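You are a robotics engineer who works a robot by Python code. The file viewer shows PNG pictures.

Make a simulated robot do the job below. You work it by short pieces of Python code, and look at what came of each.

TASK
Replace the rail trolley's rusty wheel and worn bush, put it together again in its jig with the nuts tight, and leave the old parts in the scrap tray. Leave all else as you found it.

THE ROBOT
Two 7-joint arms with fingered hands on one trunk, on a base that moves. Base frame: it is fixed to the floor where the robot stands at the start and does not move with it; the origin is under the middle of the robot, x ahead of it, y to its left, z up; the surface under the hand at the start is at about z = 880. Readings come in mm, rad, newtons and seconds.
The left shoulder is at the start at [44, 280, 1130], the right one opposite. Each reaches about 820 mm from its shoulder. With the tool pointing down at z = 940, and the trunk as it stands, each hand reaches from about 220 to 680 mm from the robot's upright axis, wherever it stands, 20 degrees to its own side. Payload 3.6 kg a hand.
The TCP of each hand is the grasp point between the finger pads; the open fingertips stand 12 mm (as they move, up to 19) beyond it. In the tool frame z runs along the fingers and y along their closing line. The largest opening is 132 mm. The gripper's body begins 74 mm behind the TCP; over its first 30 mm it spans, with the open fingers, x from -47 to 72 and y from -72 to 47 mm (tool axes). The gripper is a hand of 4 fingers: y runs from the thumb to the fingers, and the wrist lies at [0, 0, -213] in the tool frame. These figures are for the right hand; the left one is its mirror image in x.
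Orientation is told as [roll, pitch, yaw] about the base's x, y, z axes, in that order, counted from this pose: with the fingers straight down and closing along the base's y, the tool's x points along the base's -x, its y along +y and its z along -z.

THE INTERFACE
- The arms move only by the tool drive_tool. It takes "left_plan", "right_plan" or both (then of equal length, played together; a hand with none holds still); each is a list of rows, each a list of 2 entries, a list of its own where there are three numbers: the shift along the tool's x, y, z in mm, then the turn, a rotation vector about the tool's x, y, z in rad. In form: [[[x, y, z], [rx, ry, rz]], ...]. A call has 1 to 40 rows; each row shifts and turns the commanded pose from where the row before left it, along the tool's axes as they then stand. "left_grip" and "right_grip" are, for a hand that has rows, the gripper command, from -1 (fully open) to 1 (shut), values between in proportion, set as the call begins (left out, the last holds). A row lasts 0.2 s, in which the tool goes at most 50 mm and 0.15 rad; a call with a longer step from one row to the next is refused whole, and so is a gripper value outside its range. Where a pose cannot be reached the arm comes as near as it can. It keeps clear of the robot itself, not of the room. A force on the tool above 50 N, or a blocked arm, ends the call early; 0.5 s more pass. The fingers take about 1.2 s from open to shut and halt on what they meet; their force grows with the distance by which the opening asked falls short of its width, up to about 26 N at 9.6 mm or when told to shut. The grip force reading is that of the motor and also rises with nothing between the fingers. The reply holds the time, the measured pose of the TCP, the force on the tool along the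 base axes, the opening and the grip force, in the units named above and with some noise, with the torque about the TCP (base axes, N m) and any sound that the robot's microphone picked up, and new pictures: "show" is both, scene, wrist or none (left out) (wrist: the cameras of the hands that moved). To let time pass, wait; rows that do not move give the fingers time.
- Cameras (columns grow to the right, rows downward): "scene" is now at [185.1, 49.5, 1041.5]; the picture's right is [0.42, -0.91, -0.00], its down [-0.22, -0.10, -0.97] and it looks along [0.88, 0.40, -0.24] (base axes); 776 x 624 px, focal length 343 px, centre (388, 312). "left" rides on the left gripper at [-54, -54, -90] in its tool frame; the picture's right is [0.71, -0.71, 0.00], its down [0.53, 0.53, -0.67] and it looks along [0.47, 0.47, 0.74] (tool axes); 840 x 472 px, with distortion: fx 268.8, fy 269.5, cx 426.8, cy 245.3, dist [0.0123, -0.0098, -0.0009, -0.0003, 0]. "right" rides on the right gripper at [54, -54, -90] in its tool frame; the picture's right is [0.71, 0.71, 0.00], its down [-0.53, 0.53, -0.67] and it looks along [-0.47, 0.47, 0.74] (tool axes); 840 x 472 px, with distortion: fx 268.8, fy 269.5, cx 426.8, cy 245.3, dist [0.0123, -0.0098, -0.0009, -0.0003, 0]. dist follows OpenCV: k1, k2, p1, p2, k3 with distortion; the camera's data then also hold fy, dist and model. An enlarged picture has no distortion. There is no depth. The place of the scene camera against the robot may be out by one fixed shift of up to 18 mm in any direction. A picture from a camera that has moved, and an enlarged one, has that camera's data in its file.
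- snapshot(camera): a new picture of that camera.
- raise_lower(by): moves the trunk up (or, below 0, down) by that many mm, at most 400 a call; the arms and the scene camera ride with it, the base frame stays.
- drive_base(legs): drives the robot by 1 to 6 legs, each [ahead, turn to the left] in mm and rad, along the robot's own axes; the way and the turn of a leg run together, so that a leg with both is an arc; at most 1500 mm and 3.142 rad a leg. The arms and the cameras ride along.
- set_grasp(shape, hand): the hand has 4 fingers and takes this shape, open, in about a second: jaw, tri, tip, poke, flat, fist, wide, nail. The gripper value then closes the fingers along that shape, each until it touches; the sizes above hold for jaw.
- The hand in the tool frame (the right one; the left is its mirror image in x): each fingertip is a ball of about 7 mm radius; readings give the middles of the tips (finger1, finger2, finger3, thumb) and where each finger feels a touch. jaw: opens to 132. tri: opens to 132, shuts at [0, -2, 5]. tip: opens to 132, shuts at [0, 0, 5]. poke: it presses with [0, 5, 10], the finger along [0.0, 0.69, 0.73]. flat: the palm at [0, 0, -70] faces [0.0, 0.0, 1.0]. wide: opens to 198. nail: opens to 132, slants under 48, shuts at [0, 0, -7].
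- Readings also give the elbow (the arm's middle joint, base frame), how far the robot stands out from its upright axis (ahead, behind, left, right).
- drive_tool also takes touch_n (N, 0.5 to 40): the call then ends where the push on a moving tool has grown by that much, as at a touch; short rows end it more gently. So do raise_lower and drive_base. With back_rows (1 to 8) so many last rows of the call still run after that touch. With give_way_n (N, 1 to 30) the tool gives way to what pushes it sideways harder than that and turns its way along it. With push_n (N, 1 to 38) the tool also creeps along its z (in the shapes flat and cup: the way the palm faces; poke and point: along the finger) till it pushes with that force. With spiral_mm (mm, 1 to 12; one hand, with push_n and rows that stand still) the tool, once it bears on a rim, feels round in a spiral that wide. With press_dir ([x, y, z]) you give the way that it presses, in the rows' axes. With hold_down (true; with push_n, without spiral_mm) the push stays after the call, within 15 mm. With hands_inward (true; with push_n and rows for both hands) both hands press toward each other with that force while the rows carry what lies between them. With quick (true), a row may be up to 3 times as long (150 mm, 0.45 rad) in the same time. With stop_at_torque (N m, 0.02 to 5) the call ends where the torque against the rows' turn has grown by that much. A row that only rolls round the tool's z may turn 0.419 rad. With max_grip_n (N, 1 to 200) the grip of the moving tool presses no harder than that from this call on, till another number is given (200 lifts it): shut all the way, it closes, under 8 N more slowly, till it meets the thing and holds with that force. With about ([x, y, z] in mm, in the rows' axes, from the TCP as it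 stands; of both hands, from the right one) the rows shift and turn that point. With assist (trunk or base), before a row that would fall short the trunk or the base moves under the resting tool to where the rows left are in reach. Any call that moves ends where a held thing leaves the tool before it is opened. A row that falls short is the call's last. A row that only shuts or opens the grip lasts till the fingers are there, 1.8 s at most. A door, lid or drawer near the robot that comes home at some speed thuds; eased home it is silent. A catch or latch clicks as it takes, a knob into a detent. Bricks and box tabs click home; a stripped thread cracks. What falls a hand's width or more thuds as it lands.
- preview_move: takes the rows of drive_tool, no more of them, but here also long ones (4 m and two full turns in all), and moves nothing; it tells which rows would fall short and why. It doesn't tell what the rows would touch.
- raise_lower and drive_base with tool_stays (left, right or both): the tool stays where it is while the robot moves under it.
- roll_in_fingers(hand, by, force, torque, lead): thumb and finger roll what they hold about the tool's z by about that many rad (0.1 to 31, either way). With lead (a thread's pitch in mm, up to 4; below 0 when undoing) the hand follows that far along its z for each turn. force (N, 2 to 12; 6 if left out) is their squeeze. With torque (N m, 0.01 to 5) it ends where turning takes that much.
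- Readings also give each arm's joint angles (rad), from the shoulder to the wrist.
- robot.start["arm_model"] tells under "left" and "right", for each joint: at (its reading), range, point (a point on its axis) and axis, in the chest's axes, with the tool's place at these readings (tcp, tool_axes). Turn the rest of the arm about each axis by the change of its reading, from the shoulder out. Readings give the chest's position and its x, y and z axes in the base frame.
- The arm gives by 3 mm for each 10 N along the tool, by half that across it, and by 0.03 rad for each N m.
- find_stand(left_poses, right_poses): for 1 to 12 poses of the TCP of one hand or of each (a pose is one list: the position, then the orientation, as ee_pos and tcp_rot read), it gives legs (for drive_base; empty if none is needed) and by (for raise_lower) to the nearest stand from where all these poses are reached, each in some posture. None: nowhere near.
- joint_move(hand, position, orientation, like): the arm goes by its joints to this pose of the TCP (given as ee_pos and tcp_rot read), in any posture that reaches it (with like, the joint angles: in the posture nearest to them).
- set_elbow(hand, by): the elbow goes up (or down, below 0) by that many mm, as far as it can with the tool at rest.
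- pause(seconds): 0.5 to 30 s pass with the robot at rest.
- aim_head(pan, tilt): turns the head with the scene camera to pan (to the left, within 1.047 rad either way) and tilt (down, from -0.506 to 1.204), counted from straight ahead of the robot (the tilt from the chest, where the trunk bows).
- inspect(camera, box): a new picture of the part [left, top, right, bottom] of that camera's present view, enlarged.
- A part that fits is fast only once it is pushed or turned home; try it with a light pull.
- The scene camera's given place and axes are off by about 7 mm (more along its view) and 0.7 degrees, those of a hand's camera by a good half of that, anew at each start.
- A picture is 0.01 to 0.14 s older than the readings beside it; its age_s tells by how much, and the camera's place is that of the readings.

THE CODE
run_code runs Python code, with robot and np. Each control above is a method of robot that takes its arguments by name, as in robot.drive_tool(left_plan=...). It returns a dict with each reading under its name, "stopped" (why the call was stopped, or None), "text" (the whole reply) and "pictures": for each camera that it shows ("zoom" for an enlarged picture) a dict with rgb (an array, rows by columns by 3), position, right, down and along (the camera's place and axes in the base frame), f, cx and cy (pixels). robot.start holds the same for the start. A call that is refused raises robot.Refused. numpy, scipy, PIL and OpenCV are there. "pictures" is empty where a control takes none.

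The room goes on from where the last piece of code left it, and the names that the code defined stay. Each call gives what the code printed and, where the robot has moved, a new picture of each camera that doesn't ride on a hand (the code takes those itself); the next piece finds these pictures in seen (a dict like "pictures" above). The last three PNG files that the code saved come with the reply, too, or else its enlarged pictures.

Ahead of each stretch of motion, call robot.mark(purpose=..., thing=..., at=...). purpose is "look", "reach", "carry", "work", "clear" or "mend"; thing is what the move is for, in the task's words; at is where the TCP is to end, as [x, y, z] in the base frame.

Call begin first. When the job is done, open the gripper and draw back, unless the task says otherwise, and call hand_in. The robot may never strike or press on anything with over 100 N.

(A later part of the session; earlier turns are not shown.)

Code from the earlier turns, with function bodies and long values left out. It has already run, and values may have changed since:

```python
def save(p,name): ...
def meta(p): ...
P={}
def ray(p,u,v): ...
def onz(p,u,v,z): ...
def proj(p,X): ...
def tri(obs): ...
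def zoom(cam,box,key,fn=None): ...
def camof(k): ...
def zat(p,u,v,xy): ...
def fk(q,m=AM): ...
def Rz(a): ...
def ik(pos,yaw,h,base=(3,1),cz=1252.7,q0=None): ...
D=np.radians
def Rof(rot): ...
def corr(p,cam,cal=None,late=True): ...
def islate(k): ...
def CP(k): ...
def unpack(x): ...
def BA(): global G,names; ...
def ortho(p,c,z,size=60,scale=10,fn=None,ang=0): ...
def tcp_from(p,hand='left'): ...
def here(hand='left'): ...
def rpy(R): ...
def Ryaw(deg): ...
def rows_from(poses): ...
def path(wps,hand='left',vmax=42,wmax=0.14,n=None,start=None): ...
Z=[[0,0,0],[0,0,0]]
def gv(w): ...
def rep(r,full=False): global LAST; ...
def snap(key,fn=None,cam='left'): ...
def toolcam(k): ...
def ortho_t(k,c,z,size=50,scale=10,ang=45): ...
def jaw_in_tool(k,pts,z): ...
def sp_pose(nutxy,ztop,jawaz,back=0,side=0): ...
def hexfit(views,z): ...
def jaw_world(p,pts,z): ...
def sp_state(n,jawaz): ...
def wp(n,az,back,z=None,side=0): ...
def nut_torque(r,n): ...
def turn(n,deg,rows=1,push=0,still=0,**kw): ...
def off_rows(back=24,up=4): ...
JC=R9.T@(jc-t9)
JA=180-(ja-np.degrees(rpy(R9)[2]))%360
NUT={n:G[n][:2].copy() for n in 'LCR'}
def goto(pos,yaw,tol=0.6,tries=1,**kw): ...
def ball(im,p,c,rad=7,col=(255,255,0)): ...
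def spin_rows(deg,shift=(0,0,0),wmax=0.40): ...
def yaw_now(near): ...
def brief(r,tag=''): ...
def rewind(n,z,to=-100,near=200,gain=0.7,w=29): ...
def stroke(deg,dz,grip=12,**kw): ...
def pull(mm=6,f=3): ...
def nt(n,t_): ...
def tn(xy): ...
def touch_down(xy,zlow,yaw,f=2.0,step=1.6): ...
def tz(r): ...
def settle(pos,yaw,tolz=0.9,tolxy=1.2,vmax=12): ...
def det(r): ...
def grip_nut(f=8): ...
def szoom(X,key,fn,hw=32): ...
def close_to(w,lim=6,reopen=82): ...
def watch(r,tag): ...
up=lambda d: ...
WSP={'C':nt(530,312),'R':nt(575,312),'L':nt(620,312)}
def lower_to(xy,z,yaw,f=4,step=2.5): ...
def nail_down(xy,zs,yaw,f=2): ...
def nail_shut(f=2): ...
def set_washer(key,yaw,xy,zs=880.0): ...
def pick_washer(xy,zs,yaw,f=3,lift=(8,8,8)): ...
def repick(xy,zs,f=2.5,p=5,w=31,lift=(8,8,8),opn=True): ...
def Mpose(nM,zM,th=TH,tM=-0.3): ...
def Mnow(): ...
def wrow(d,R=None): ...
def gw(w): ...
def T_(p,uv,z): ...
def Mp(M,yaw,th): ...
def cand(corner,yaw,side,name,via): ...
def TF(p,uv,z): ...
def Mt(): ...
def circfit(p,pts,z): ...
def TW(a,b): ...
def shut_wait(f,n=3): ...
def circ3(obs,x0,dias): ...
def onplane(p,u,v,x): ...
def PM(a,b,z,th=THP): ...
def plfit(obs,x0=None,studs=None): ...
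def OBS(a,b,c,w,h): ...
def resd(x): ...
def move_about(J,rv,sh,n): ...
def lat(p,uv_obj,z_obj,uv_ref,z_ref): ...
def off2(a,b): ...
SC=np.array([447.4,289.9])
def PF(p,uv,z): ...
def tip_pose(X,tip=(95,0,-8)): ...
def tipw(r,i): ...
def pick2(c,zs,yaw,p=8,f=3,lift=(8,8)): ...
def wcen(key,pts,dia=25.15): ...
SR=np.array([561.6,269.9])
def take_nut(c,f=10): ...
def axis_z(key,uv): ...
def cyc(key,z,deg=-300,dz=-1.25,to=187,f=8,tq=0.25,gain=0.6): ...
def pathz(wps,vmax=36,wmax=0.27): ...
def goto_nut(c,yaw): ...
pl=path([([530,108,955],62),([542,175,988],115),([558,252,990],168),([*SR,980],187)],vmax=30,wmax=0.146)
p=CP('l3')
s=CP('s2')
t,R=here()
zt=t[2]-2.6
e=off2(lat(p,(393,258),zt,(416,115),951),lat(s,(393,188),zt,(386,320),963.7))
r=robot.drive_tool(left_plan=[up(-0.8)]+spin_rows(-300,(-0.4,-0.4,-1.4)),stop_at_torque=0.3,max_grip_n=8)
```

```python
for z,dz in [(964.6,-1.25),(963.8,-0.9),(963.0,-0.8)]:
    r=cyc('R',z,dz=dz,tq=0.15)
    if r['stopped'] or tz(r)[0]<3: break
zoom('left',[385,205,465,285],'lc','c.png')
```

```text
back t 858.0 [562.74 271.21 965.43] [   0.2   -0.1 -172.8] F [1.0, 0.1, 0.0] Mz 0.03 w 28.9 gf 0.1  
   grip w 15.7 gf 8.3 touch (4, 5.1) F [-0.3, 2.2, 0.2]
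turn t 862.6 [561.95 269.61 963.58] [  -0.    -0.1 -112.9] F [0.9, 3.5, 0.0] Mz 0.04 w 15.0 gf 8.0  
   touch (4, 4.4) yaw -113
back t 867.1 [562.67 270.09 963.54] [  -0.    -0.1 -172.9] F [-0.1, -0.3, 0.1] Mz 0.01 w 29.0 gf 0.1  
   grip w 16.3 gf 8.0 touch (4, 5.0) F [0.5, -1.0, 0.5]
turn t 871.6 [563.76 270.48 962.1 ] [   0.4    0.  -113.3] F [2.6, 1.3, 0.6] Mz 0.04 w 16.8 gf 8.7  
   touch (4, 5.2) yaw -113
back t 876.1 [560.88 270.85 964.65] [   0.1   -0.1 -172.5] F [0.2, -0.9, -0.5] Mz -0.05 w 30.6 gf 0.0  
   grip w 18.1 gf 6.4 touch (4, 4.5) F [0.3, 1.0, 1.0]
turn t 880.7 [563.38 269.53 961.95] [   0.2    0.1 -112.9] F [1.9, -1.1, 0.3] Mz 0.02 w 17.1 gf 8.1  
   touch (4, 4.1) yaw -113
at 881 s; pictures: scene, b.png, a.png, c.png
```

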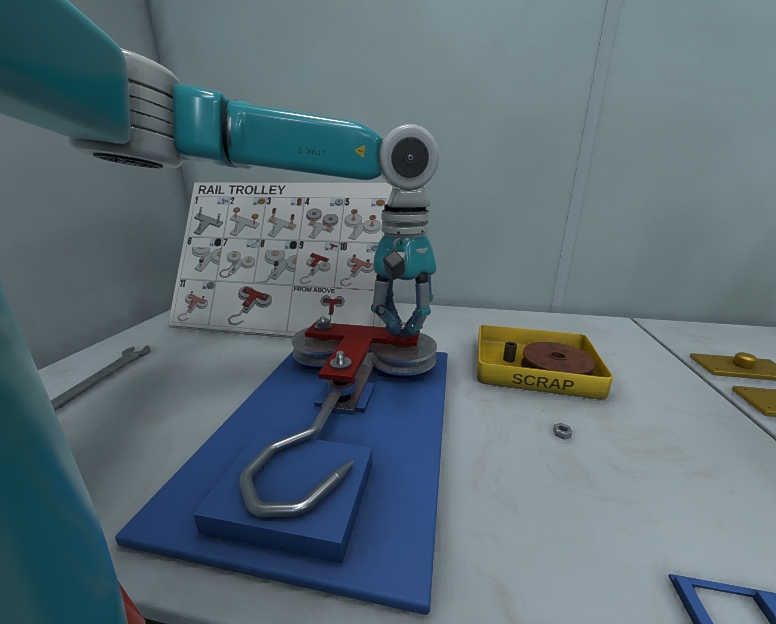

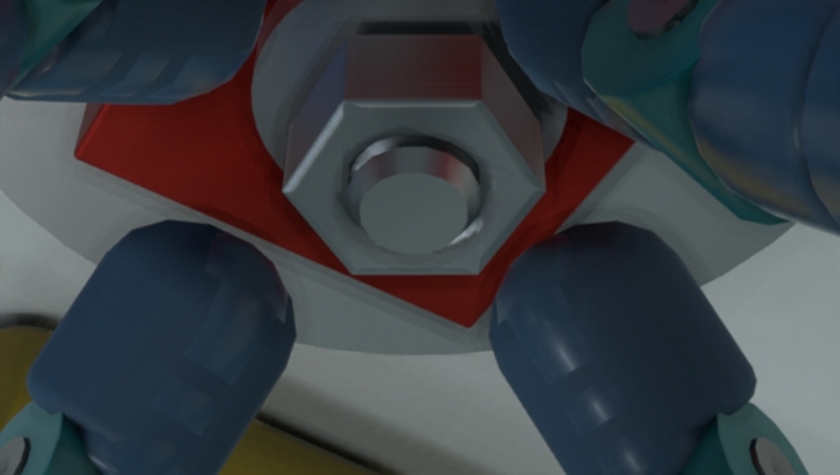

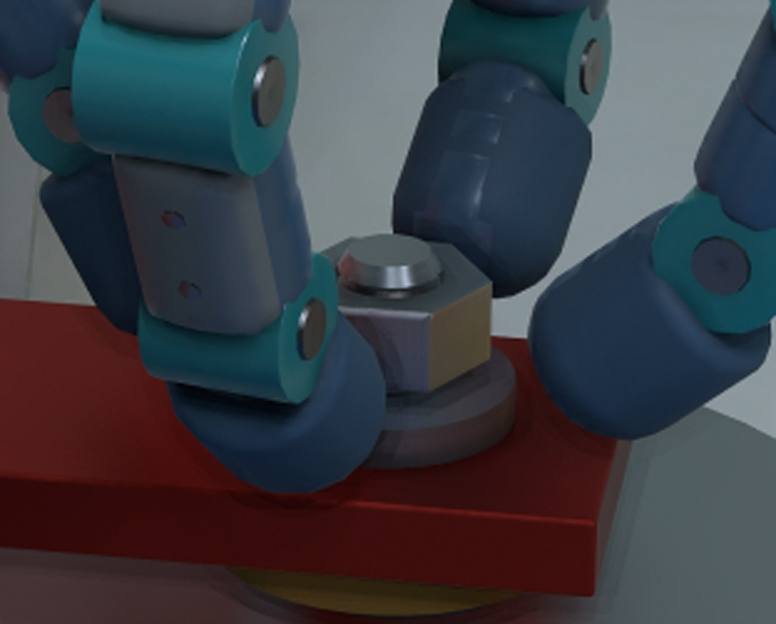

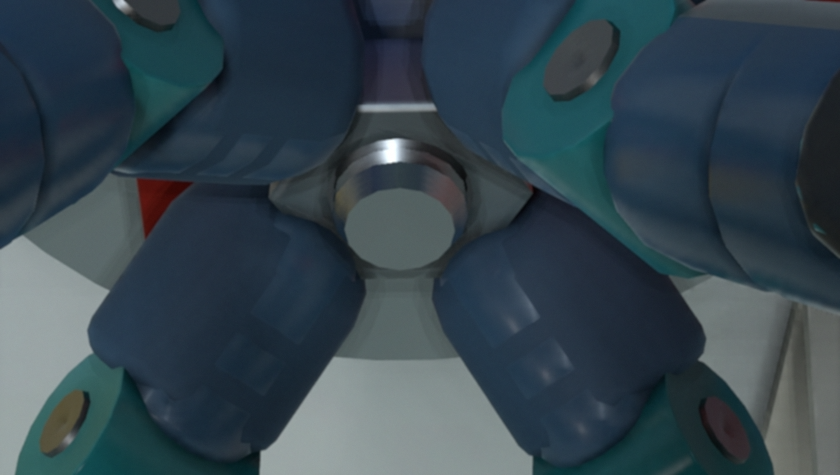

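```python
r=cyc('R',962.6,dz=-0.6,tq=0.15,f=12)
zoom('left',[385,205,465,285],'lc','c.png')
```

```text
back t 885.0 [559.98 270.05 960.66] [   0.4   -0.1 -172.7] F [-0.5, 0.0, 0.0] Mz 0.03 w 27.8 gf 0.1  
   grip w 13.9 gf 8.2 touch (4, 7.3) F [0.9, -0.9, 0.6]
turn t 889.7 [562.32 269.78 961.13] [   0.3   -0.2 -112.8] F [4.5, -2.4, 0.7] Mz 0.13 w 13.8 gf 11.9  
   touch (4, 6.8) yaw -113
at 890 s; pictures: scene, b.png, a.png, c.png
```

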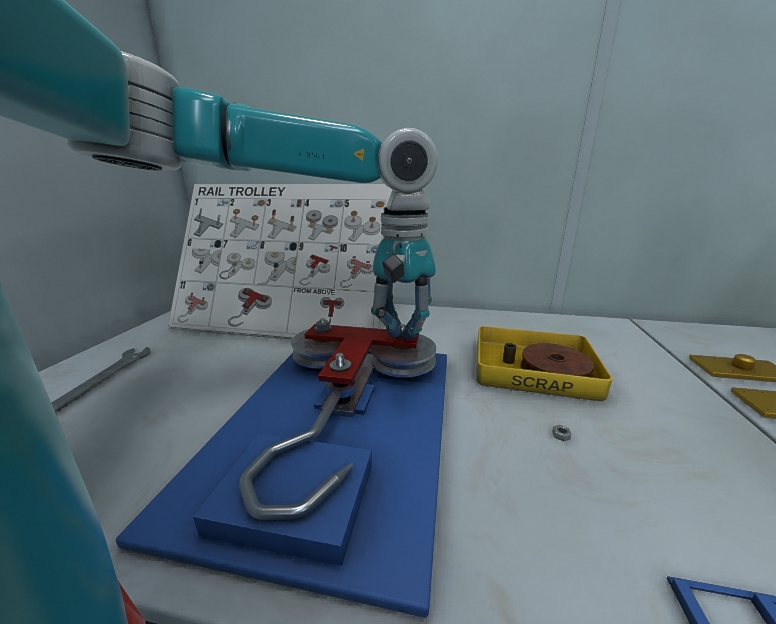

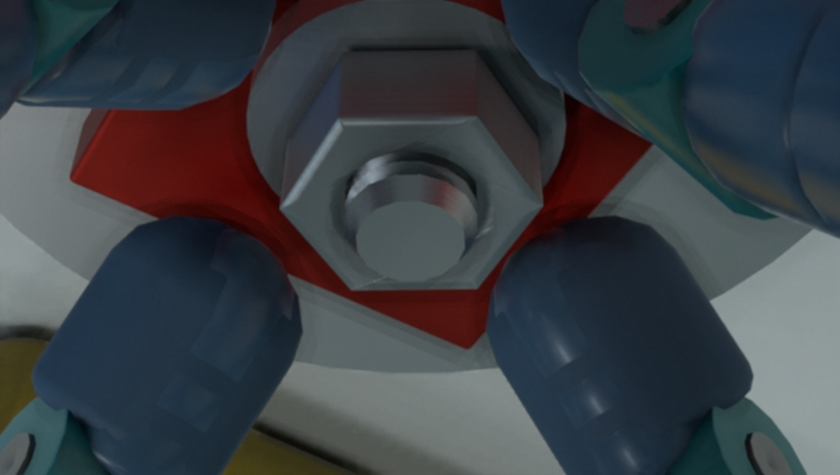

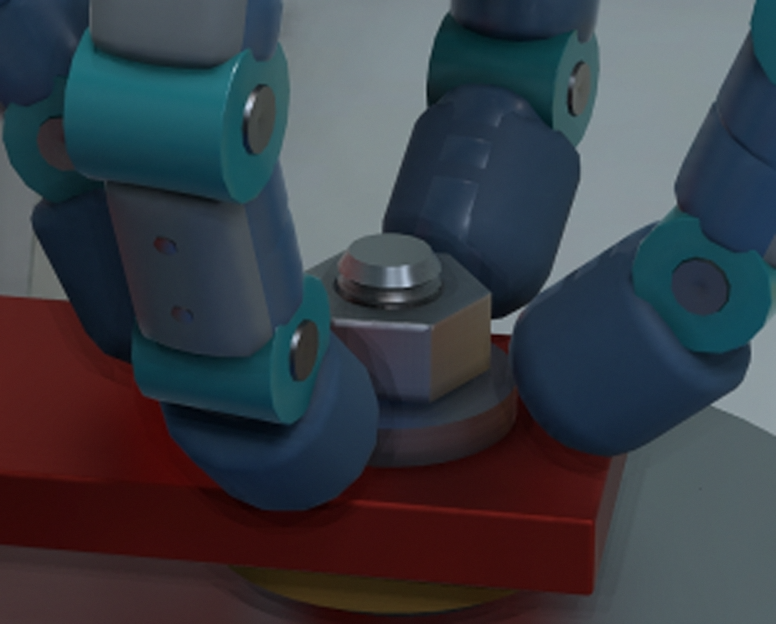

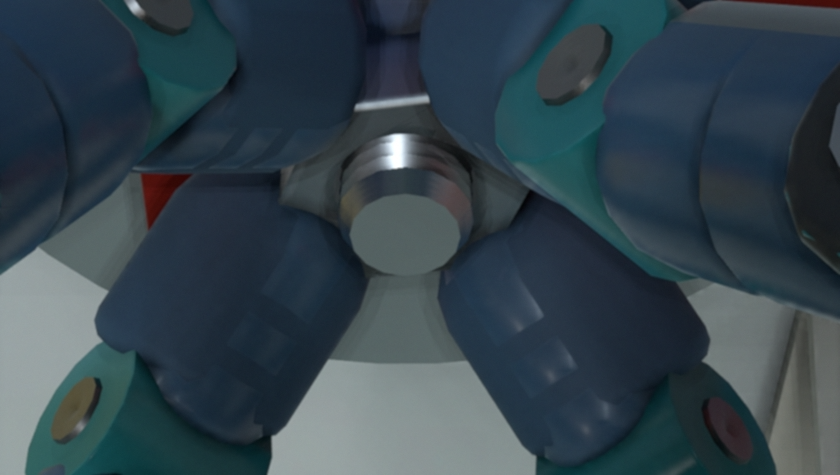

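```python
r=robot.drive_tool(left_plan=[Z,[[0,0,0],[0,0,D(8)]],[[0,0,0],[0,0,D(7)]],Z,Z],left_grip=1,max_grip_n=18,stop_at_torque=0.4); brief(r,'nip'); print(tz(r))
zoom('left',[385,205,465,285],'lc','c.png')
```

```text
nip t 890.8 [562.3  268.52 961.26] [   0.    -0.3 -127.6] F [4.7, -4.1, 0.18] Mz 0.21 w 14.6 gf 18.1  
(4, 5.2)
at 891 s; pictures: scene, c.png
```

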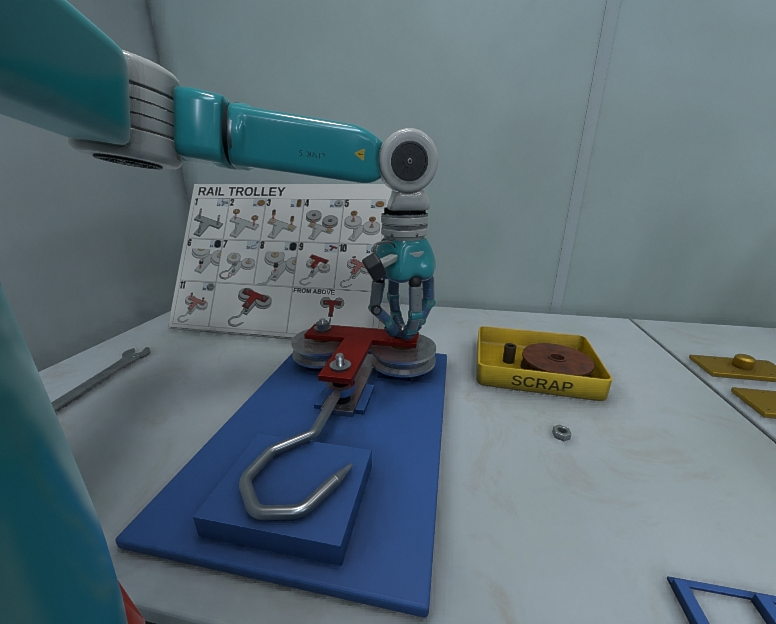

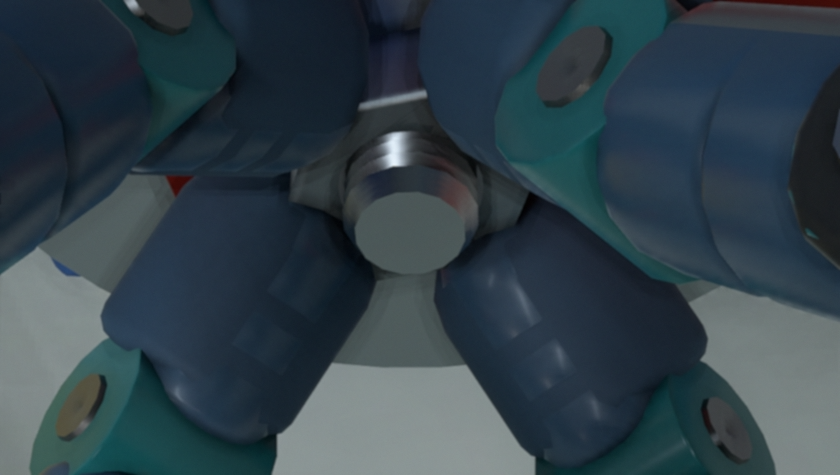

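```python
robot.mark(purpose='clear',thing='nut',at=[562,270,982])
r=robot.drive_tool(left_plan=[Z,up(2)],left_grip=gv(29),max_grip_n=10); brief(r,'open')
r=goto_nut(np.array([547.0,50.5]),38.5); szoom([*SR,958],'s2','b.png',hw=22)
```

```text
open t 893.8 [560.23 270.84 964.46] [   0.1   -0.3 -127.6] F [-0.2, -0.2, -0.3] Mz 0.0 w 28.7 gf 0.0  
23
pre t 898.9 ee [545.3, 50.7, 908.0] cam [543.75  49.79 907.53] F [-0.6, -0.4, 0.6] mean None w 28.7 gf 0.1 
    tips [[-21.2, -0.1, 5.0], [0.6, 20.6, 4.7], [20.2, 0.1, 4.1], [0.4, -20.9, 4.7]] touch None
[ 0.2  -0.06 38.24]
at 899 s; pictures: scene, a.png, b.png
```

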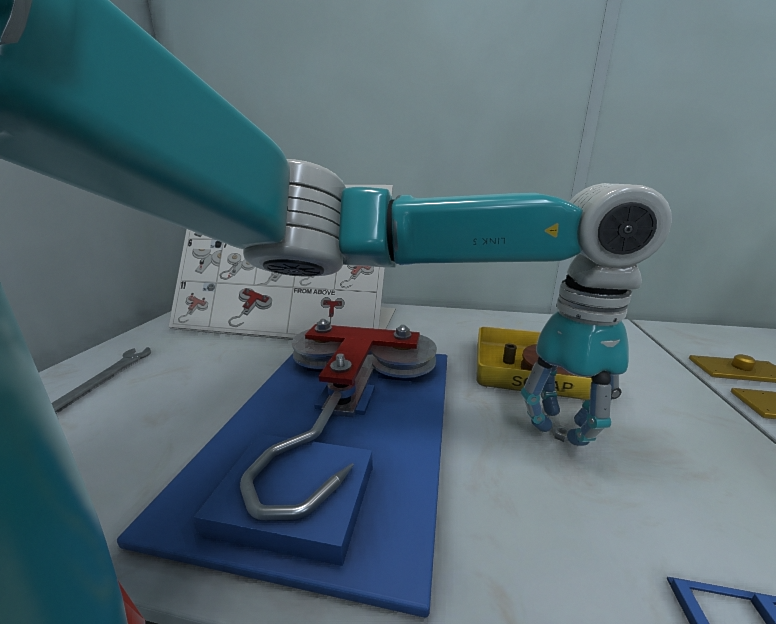

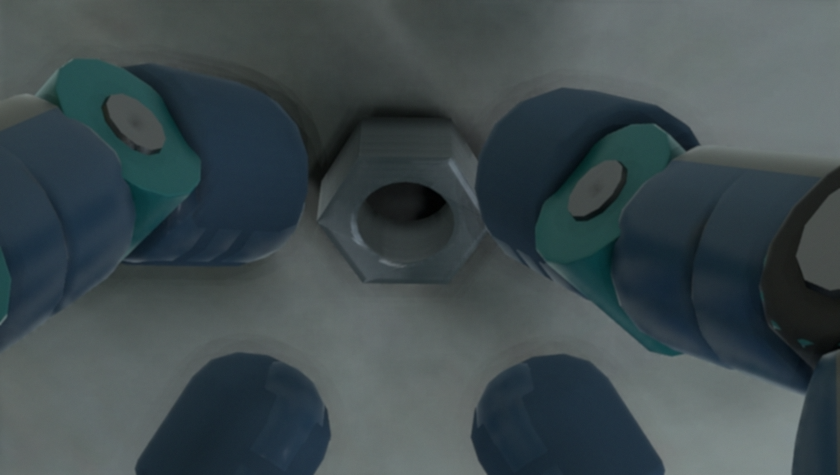

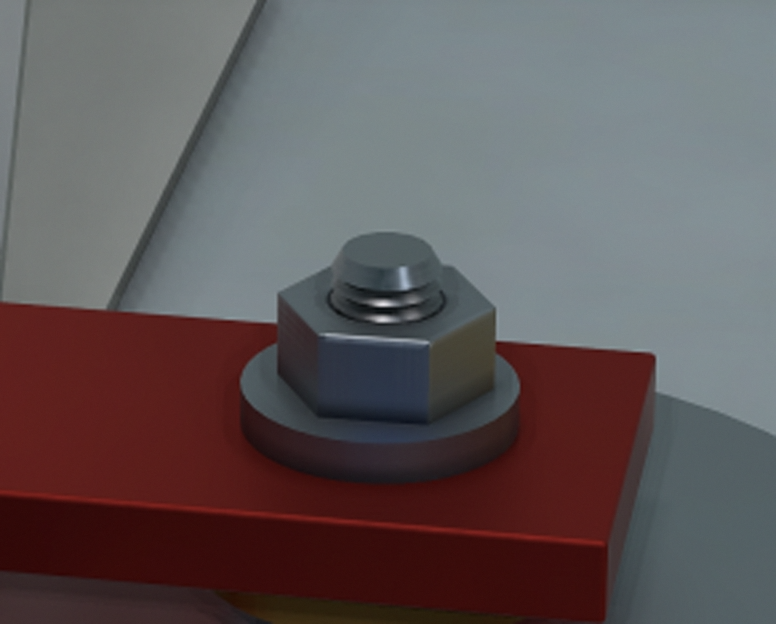

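```python
p=CP('l3'); c=onz(p,405,222,888)[:2]; print(c)
r=take_nut(c,f=9)
robot.mark(purpose='carry',thing='nut',at=[447,290,967])
r=robot.drive_tool(left_plan=[up(6),up(8),up(6)]); watch(r,'lift')
zoom('left',[385,205,465,285],'lc','c.png')
if tz(r)[0]==4 and tz(r)[1]<5:
    pl=path([([538,72,955],66),([503,155,988],115),([456,268,990],166),([*SC,980],183)],vmax=30,wmax=0.146)
    print(len(pl),robot.preview_move(left_plan=pl)['text'][:200])
    r=robot.drive_tool(left_plan=pl+[Z]); watch(r,'over'); print(r["left joints allow a turn about the tool's z of"])
    zoom('left',[375,175,475,285],'l3','a.png'); szoom([*SC,965],'s2','b.png',hw=28)
```

```text
[544.37  49.31]
press t 900.8 ee [545.9, 50.2, 892.9] cam [546.66  48.92 891.83] F [-0.7, 0.4, 4.0] mean [-0.83, 0.5, 5.9] w 30.0 gf 0.1 
    tips [[-21.2, -0.1, 5.0], [0.6, 20.6, 4.7], [20.2, 0.1, 4.1], [0.4, -20.9, 4.7]] touch [[-20.0, -0.4, 13.4], [0.1, 20.0, 13.4], [19.5, 0.6, 12.7], None]
shut t 901.9 ee [546.7, 50.1, 891.4] cam [547.45  49.58 890.13] F [1.7, 0.5, 3.8] mean [0.21, 0.08, 2.97] w 20.1 gf 9.1 
    tips [[-12.8, 0.0, 3.0], [-0.3, 13.1, 4.0], [13.3, 0.0, 3.8], [-0.8, -14.8, 3.6]] touch [[-9.4, -0.6, 2.8], [1.1, 9.1, 3.8], [8.9, 1.0, 3.1], [-1.1, -11.9, 6.4]]
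lift t 902.9 ee [545.9, 48.1, 910.9] cam [545.83  48.89 911.37] F [0.1, 0.4, -0.8] mean None w 20.1 gf 9.2 
    tips [[-12.8, 0.0, 3.0], [0.7, 13.9, 3.2], [13.3, 0.0, 3.8], [-0.8, -14.8, 3.6]] touch [[-8.7, -1.0, 3.0], [1.4, 8.3, 2.4], [8.7, 0.8, 3.4], [-1.4, -9.8, 3.3]]
20 every row is in reach
left fingertips at the last pose, as now bent (base frame): [[435.0, 291.0, 976.0], [448.0, 278.0, 976.0], [461.0, 292.0, 976.0], [447.0, 305.0, 975.0]]
over t 907.3 ee [446.5, 291.2, 979.7] cam [449.17 292.29 979.62] F [0.1, 0.2, -0.4] mean None w 20.1 gf 9.1 
    tips [[-13.0, 0.2, 4.0], [0.7, 13.9, 3.2], [12.8, 0.4, 4.0], [-0.8, -14.8, 3.6]] touch [[-9.1, -1.0, 3.9], [0.7, 8.9, 2.7], [9.5, 1.0, 4.0], [-1.3, -10.2, 4.7]]
[5.76, -0.349]
at 907 s; pictures: scene, c.png, a.png, b.png
```

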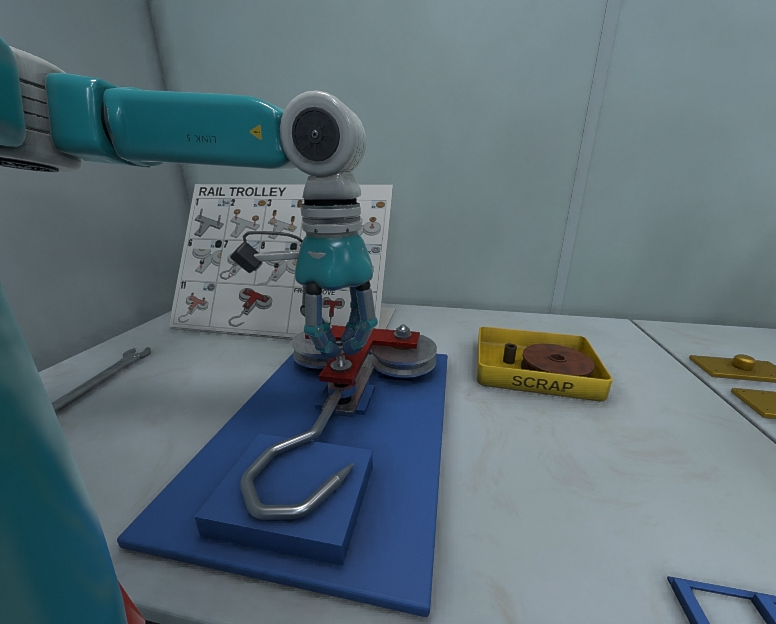

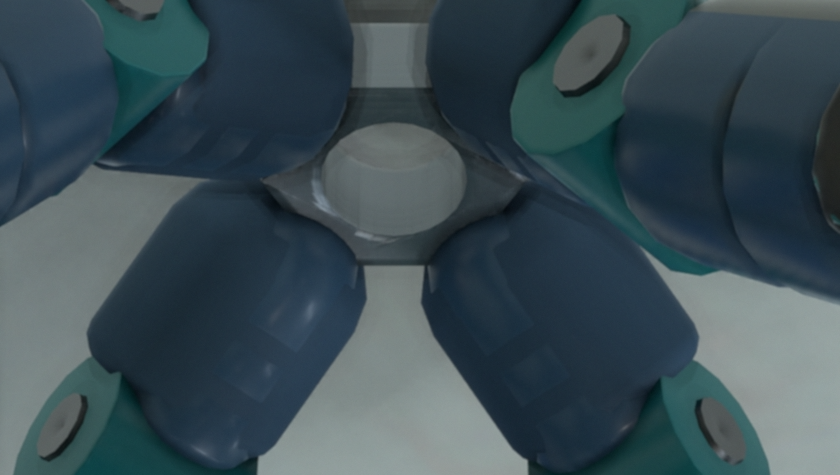

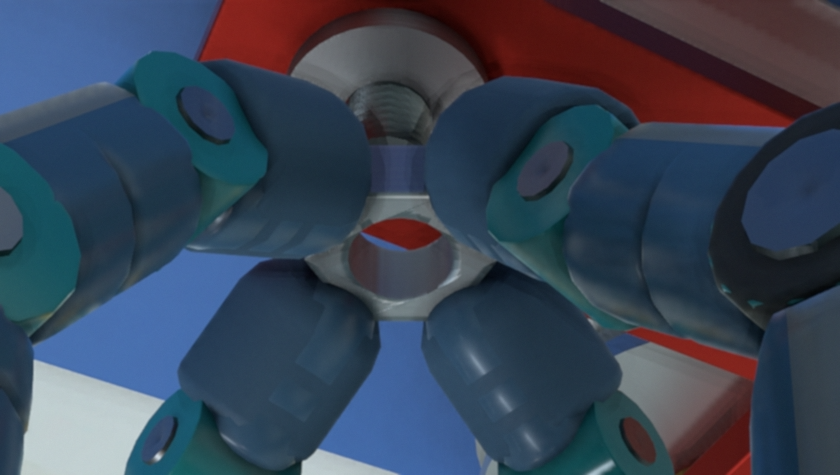

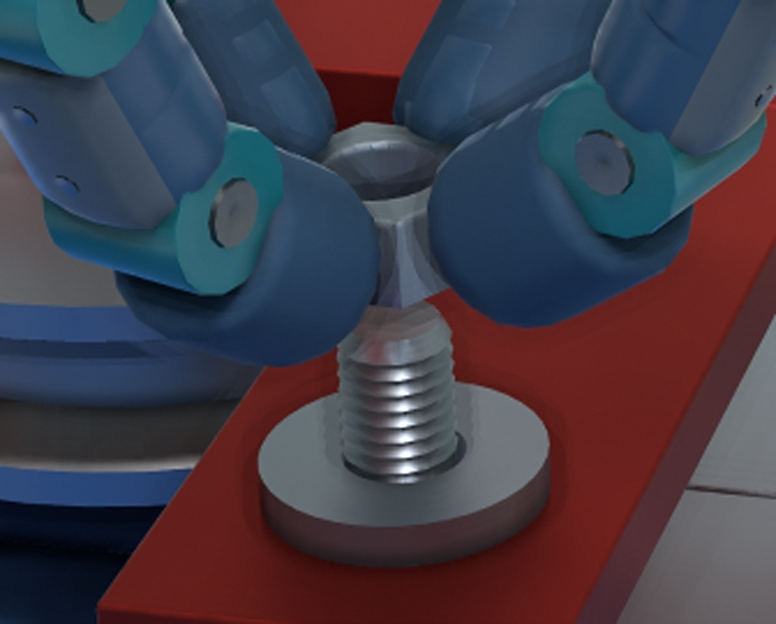

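```python
p=CP('l3'); s=CP('s2'); t,R=here(); zt=t[2]-2.6
e=off2(lat(p,(402,258),zt,(391,112),951),lat(s,(386,170),zt,(393,320),963.7)); print('nut-stud',e,t[:2]-SC)
r=robot.drive_tool(left_plan=[wrow([-e[0]*0.6,-e[1]*0.6,-2],R),wrow([-e[0]*0.4,-e[1]*0.4,-2],R)]+[wrow([0,0,-1.5],R)]*5,touch_n=3); watch(r,'low')
zoom('left',[375,175,475,285],'l3','a.png'); szoom([*SC,965],'s2','b.png',hw=28)
```

```text
nut-stud [1.26 0.91] [1.77 2.39]
low t 909.1 ee [446.3, 291.1, 967.0] cam [445.75 289.34 967.83] F [1.0, -1.3, -1.0] mean None w 20.1 gf 9.0 
    tips [[-13.0, 0.2, 4.0], [0.4, 12.6, 3.8], [12.8, 0.4, 4.0], [-0.8, -14.8, 3.6]] touch [[-8.0, -1.9, 4.6], [0.7, 9.3, 3.8], [9.6, 1.5, 4.0], [-1.2, -9.6, 4.0]]
at 909 s; pictures: scene, a.png, b.png
```

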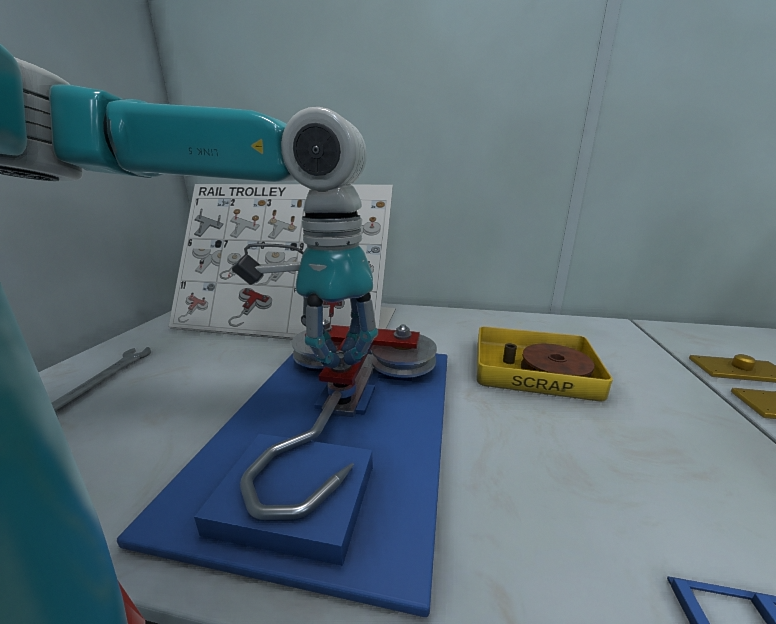

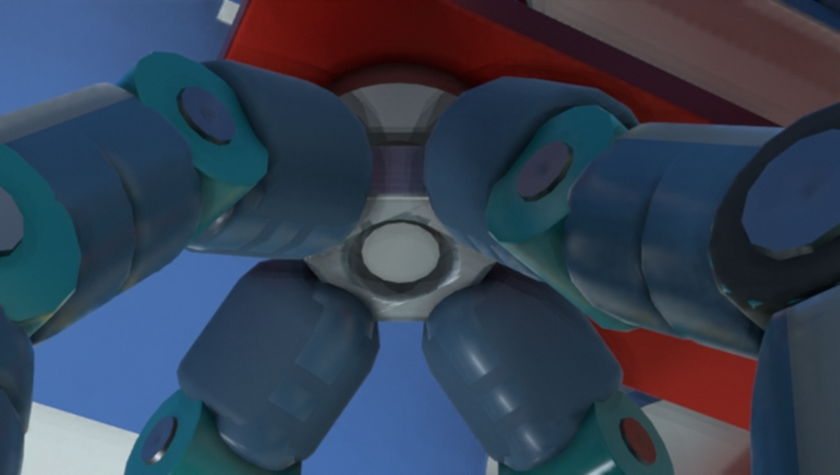

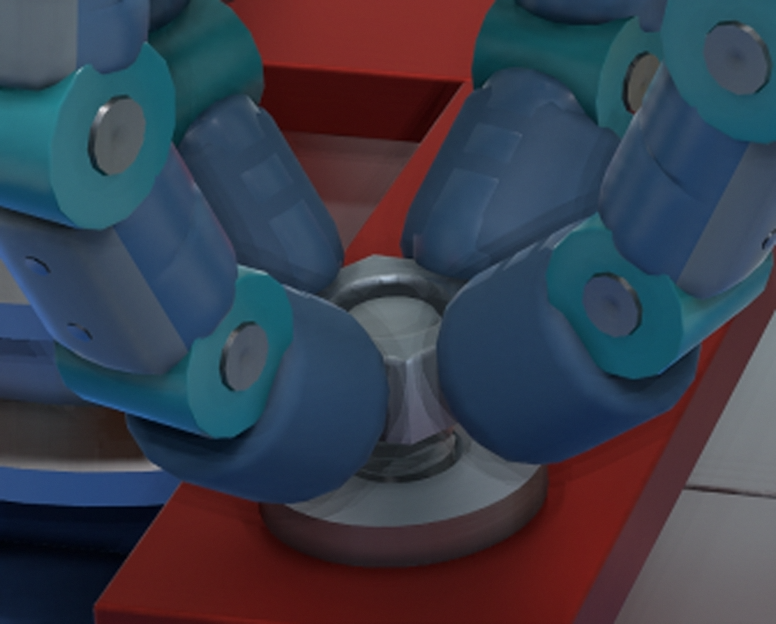

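```python
robot.mark(purpose='work',thing='nut',at=[447,290,963])
NUT['C']=np.array([447.2,290.2])
r=robot.drive_tool(left_plan=[up(-0.5)]+spin_rows(-300,(0.2,0,-1.4)),stop_at_torque=0.3,max_grip_n=8); watch(r,'turn'); print(r['left_moment'],yaw_now(-100))
szoom([*SC,958],'s2','a.png',hw=28); zoom('left',[385,205,465,285],'lb','b.png')
```

```text
turn t 912.6 ee [446.6, 291.2, 966.0] cam [447.59 290.78 967.28] F [1.8, 1.1, 1.2] mean None w 19.8 gf 8.0 
    tips [[-13.0, 0.2, 4.0], [0.4, 12.6, 3.8], [14.4, -0.1, 4.4], [-0.8, -14.8, 3.6]] touch [[-8.9, -1.9, 4.4], [1.5, 8.6, 4.4], [8.4, 0.4, 3.7], [-0.9, -8.7, 4.5]]
[0.03, 0.0, 0.01] -116.92034600382277
at 913 s; pictures: scene, a.png, b.png
```

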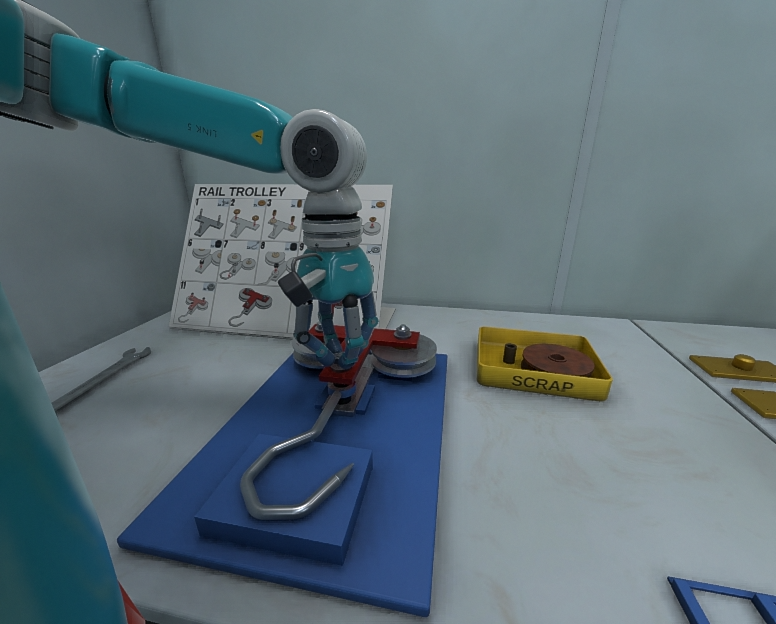

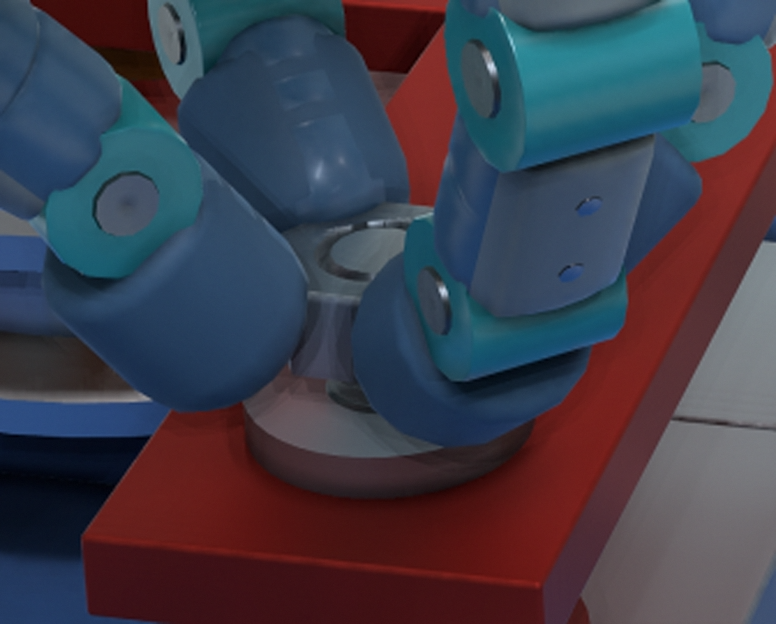

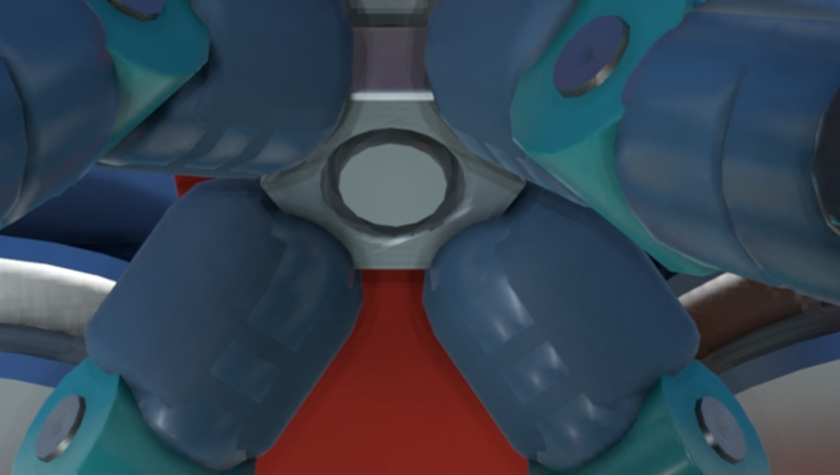

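```python
for z,dz,f,deg in [(964.6,-1.25,8,-300),(963.8,-0.9,8,-300),(963.2,-0.8,8,-300),(962.8,-0.6,14,-318)]:
    r=cyc('C',z,dz=dz,tq=0.2,to=183,f=f,deg=deg)
    if r['stopped'] or tz(r)[0]<3: break
zoom('left',[385,205,465,285],'lc','c.png')
```

```text
back t 916.9 [445.48 290.37 963.95] [   0.1    0.3 -177. ] F [0.6, -0.2, 0.1] Mz 0.0 w 29.4 gf 0.0  
   grip w 13.5 gf 5.5 touch (4, 5.3) F [0.4, -0.4, -1.0]
turn t 921.4 [446.32 290.47 961.13] [   0.1    0.1 -117.3] F [1.6, 3.7, 0.5] Mz 0.02 w 13.4 gf 8.0  
   touch (4, 7.3) yaw -117
back t 925.9 [446.26 290.53 964.14] [   0.2    0.1 -176.6] F [0.1, -0.1, 0.2] Mz 0.01 w 29.0 gf 0.2  
   grip w 20.1 gf 7.6 touch (4, 3.3) F [-0.9, -0.7, -0.2]
turn t 930.5 [447.54 289.69 962.04] [  -0.    -0.4 -117. ] F [-0.2, -1.8, 0.2] Mz 0.04 w 18.8 gf 8.1  
   touch (4, 4.2) yaw -117
back t 934.8 [447.49 290.21 965.15] [   0.2   -0.1 -176.5] F [-1.1, 0.5, -0.4] Mz -0.01 w 28.1 gf 0.1  
   grip w 15.4 gf 8.0 touch (4, 4.8) F [-0.7, -0.7, -0.4]
turn t 939.4 [447.49 289.71 961.61] [   0.3   -0.2 -117. ] F [1.5, -1.0, 0.0] Mz 0.01 w 15.4 gf 8.2  
   touch (4, 5.1) yaw -117
back t 943.9 [447.1  288.77 964.56] [   0.     0.2 -176.7] F [0.2, 1.0, 0.4] Mz -0.01 w 28.0 gf 0.1  
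   grip w 14.8 gf 9.8 touch (4, 5.1) F [-0.3, 0.2, -0.1]
turn t 948.6 [448.2  288.48 966.03] [   0.5    0.2 -135.1] F [2.8, -1.3, 5.5] Mz 0.14 w 15.3 gf 13.9  
   touch (4, 10.1) yaw -135
at 949 s; pictures: scene, b.png, a.png, c.png
```

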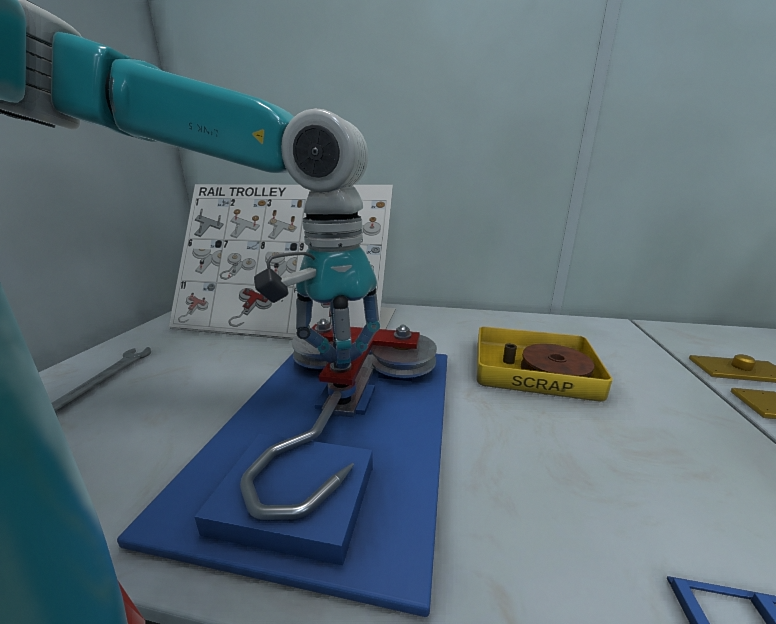

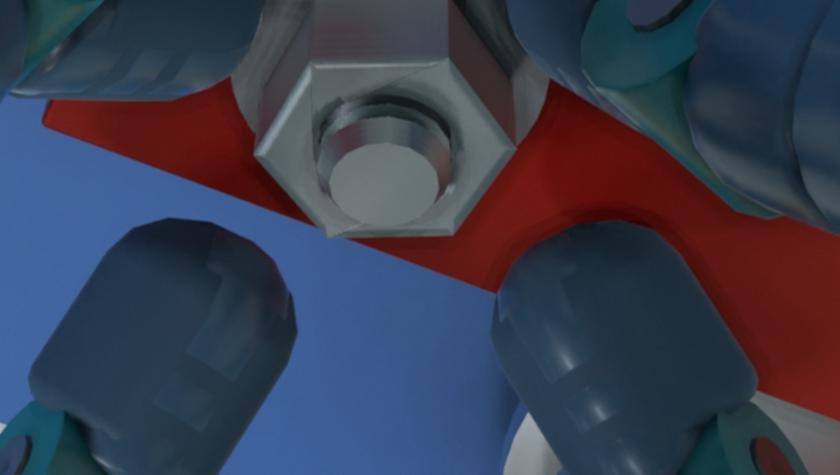

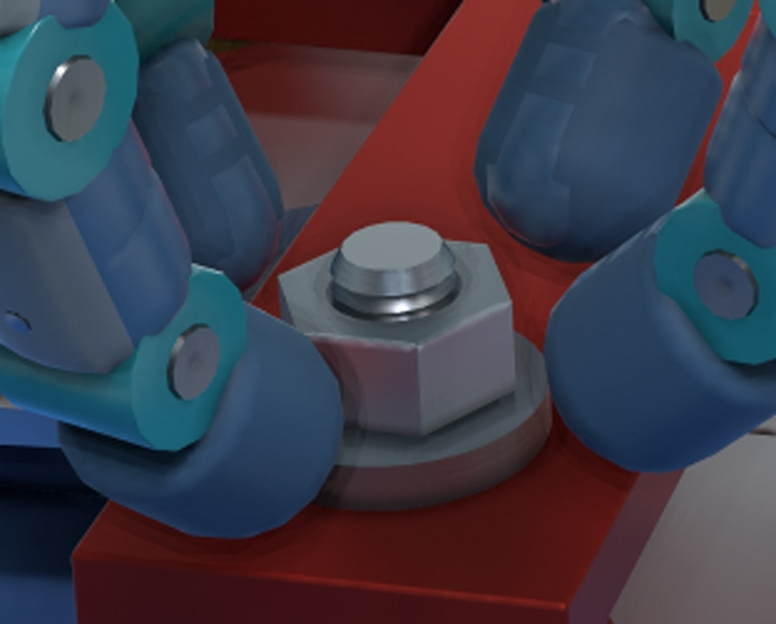

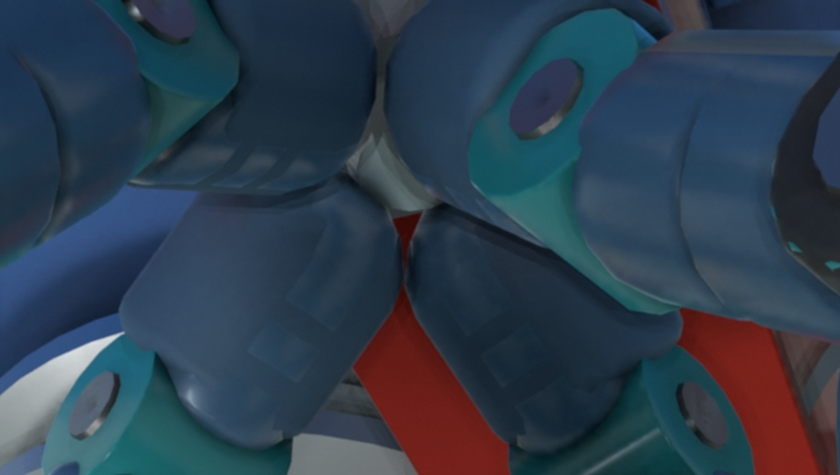

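```python
r=robot.drive_tool(left_plan=[Z],left_grip=gv(29),max_grip_n=10); brief(r,'open')
zoom('left',[385,195,465,275],'lb','b.png'); szoom([*SC,958],'s2','a.png',hw=26)
```

```text
open t 949.9 [448.58 289.33 965.78] [   0.6    0.2 -135.1] F [-0.14, -0.57, 0.95] Mz 0.02 w 30.9 gf 0.0
at 950 s; pictures: scene, b.png, a.png
```

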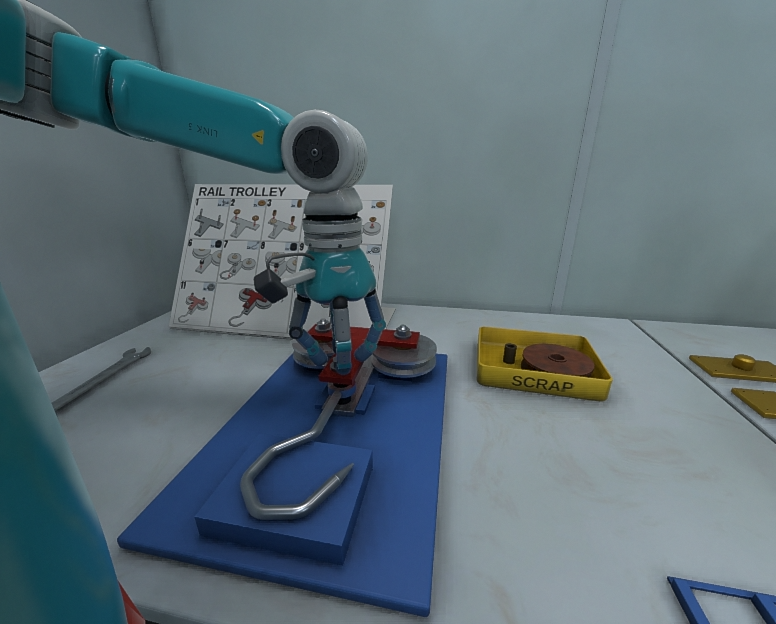

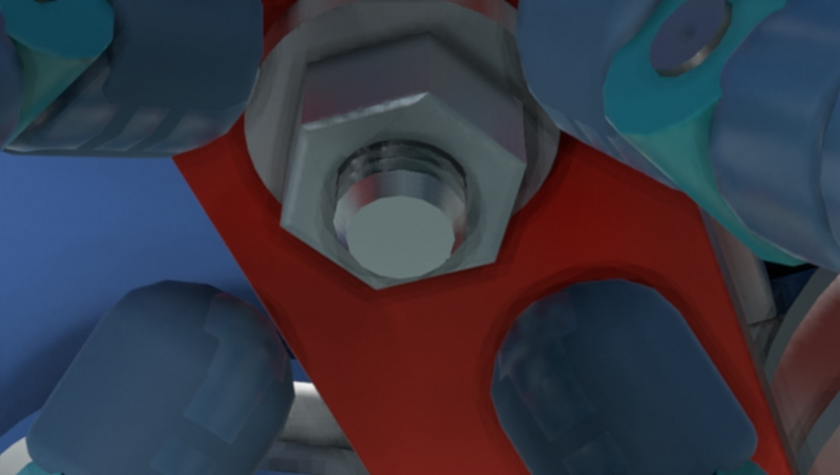

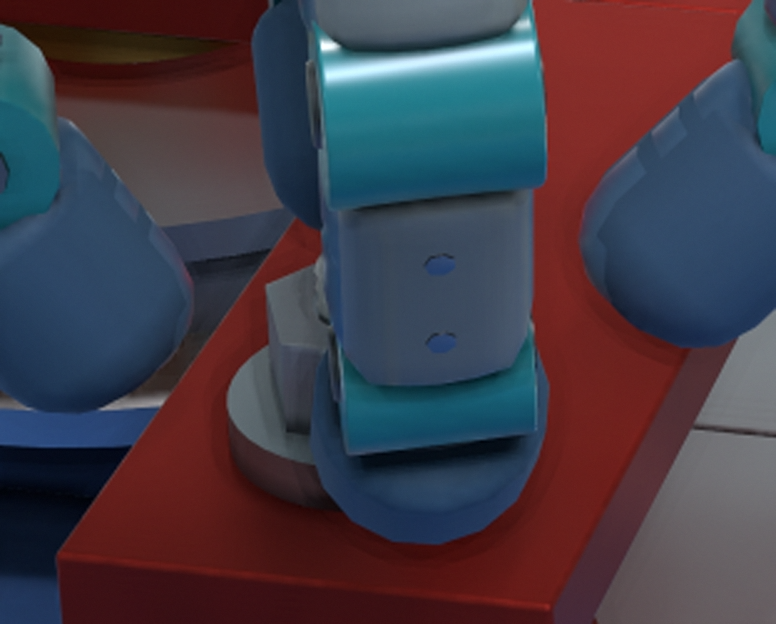

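```python
print(JC,JA,WSP if 'WSP' in dir() else None)
zoom('scene',[20,330,170,440],'s9','a.png'); print(list(P.keys()))
```

```text
[70.88 68.17  4.21] 30.31273733119167 {'C': array([377.08, 485.86]), 'R': array([418.89, 502.49]), 'L': array([460.7 , 519.13])}
['l0', 'r0', 's0', 'lz0', 'rz0', 'rz1', 's1', 'l1', 'r1', 's1_sp', 's1_tr', 'r1_tr', 'l1_sp', 'r1_new', 's1_rack', 's1_jig', 'r1_tr2', 's1_bush', 's1_C', 's1_L', 's1_ring', 's2', 'l2', 'r2', 'l2_tr', 's2_tr', 'l2_sp', 'l3', 's3_sp', 'l3_head', 'l3_ring', 's3_head', 'l4', 'l4_head', 's4_sp', 'l5', 's5_sp', 'l6', 'l6_head', 'l7', 's7_sp', 'l7_head', 'l8', 'l8_z', 's8_z', 'l8_head', 's8_head', 'l9_head', 's9_head', 'l10_head', 's10_head', 'l11_head', 's11_head', 's12_head', 'l12_head', 's13_head', 'l13_head', 'l14_head', 's14_head', 'l15_head', 's15_head', 's16_head', 'l17', 'l18', 'l19', 'l19_z', 's19_z', 'l19_R', 'l19_C', 'l19_new', 'l20_z', 's20_z', 'l21_z', 's21_z', 'l22_z', 's22_z', 'l23_z', 's23_z', 'l24_z', 's24_z', 'l25_z', 's25_z', 'l26_z', 's26_z', 'l27_z', 'l28_z', 's28_z', 'l29_z', 's29_z', 'l30_z', 's30_z', 'l31_z', 's31_z', 'l32_z', 's32_z', 'l33_z', 's33_z', 'l34_z', 'l35_z', 'l36_z', 's36_z', 'l37_z', 's37_z', 'l38_z', 's38_z', 'l39_z', 's39_z', 'l40_z', 'l41_z', 's41_z', 'l42_z', 's42_z', 'l43_z', 's43_z', 'l44_z', 's44_z', 'l45_z', 's45_z', 'l46_z', 's46_z', 'l47_z', 's47_z', 'l48_z', 's48_z', 'l49_z', 's49_z', 'l50_z', 's50_z', 'l51_z', 'l51', 'l52', 'l52_z', 's52_z', 'l53_z', 's53_z', 's54_z', 'l55_z', 'l56_z', 's56_z', 's57_z', 'l58', 'l58_z', 'l59_z', 's59_z', 'l60_z', 's60_z', 'l61_z', 's61_z', 'l62_z', 's62_z', 'l63_z', 's63_z', 'l64_z', 's64_z', 'l65_z', 's65_z', 's66_z', 's67_z', 'l68_z', 's68_z', 'a', 'b', 'w', 'c', 'wC', 'wR', 'pl', 'ws', 'l_pl', 'l_w', 's_a', 's_t', 's_t1', 's_t2', 's_b',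 'l_w2', 's_c', 'l_w3', 's_d', 'l_w4', 'l_rim', 'l_rim2', 'l_w5', 's_e', 'l_w6', 'l_w7', 's_f', 'l_f', 'l_f2', 'l_g', 's_g', 'l_g2', 's_h', 'l_h', 'l_h2', 'l_i', 's_i', 'l_i2', 's_j', 'l_j', 's_j2', 's_k', 'l_k', 's_k2', 'l_m', 's_n', 'l_n', 's3', 's4', 's5', 'lb', 'lc', 'la', 's9']
at 950 s; pictures: a.png
```

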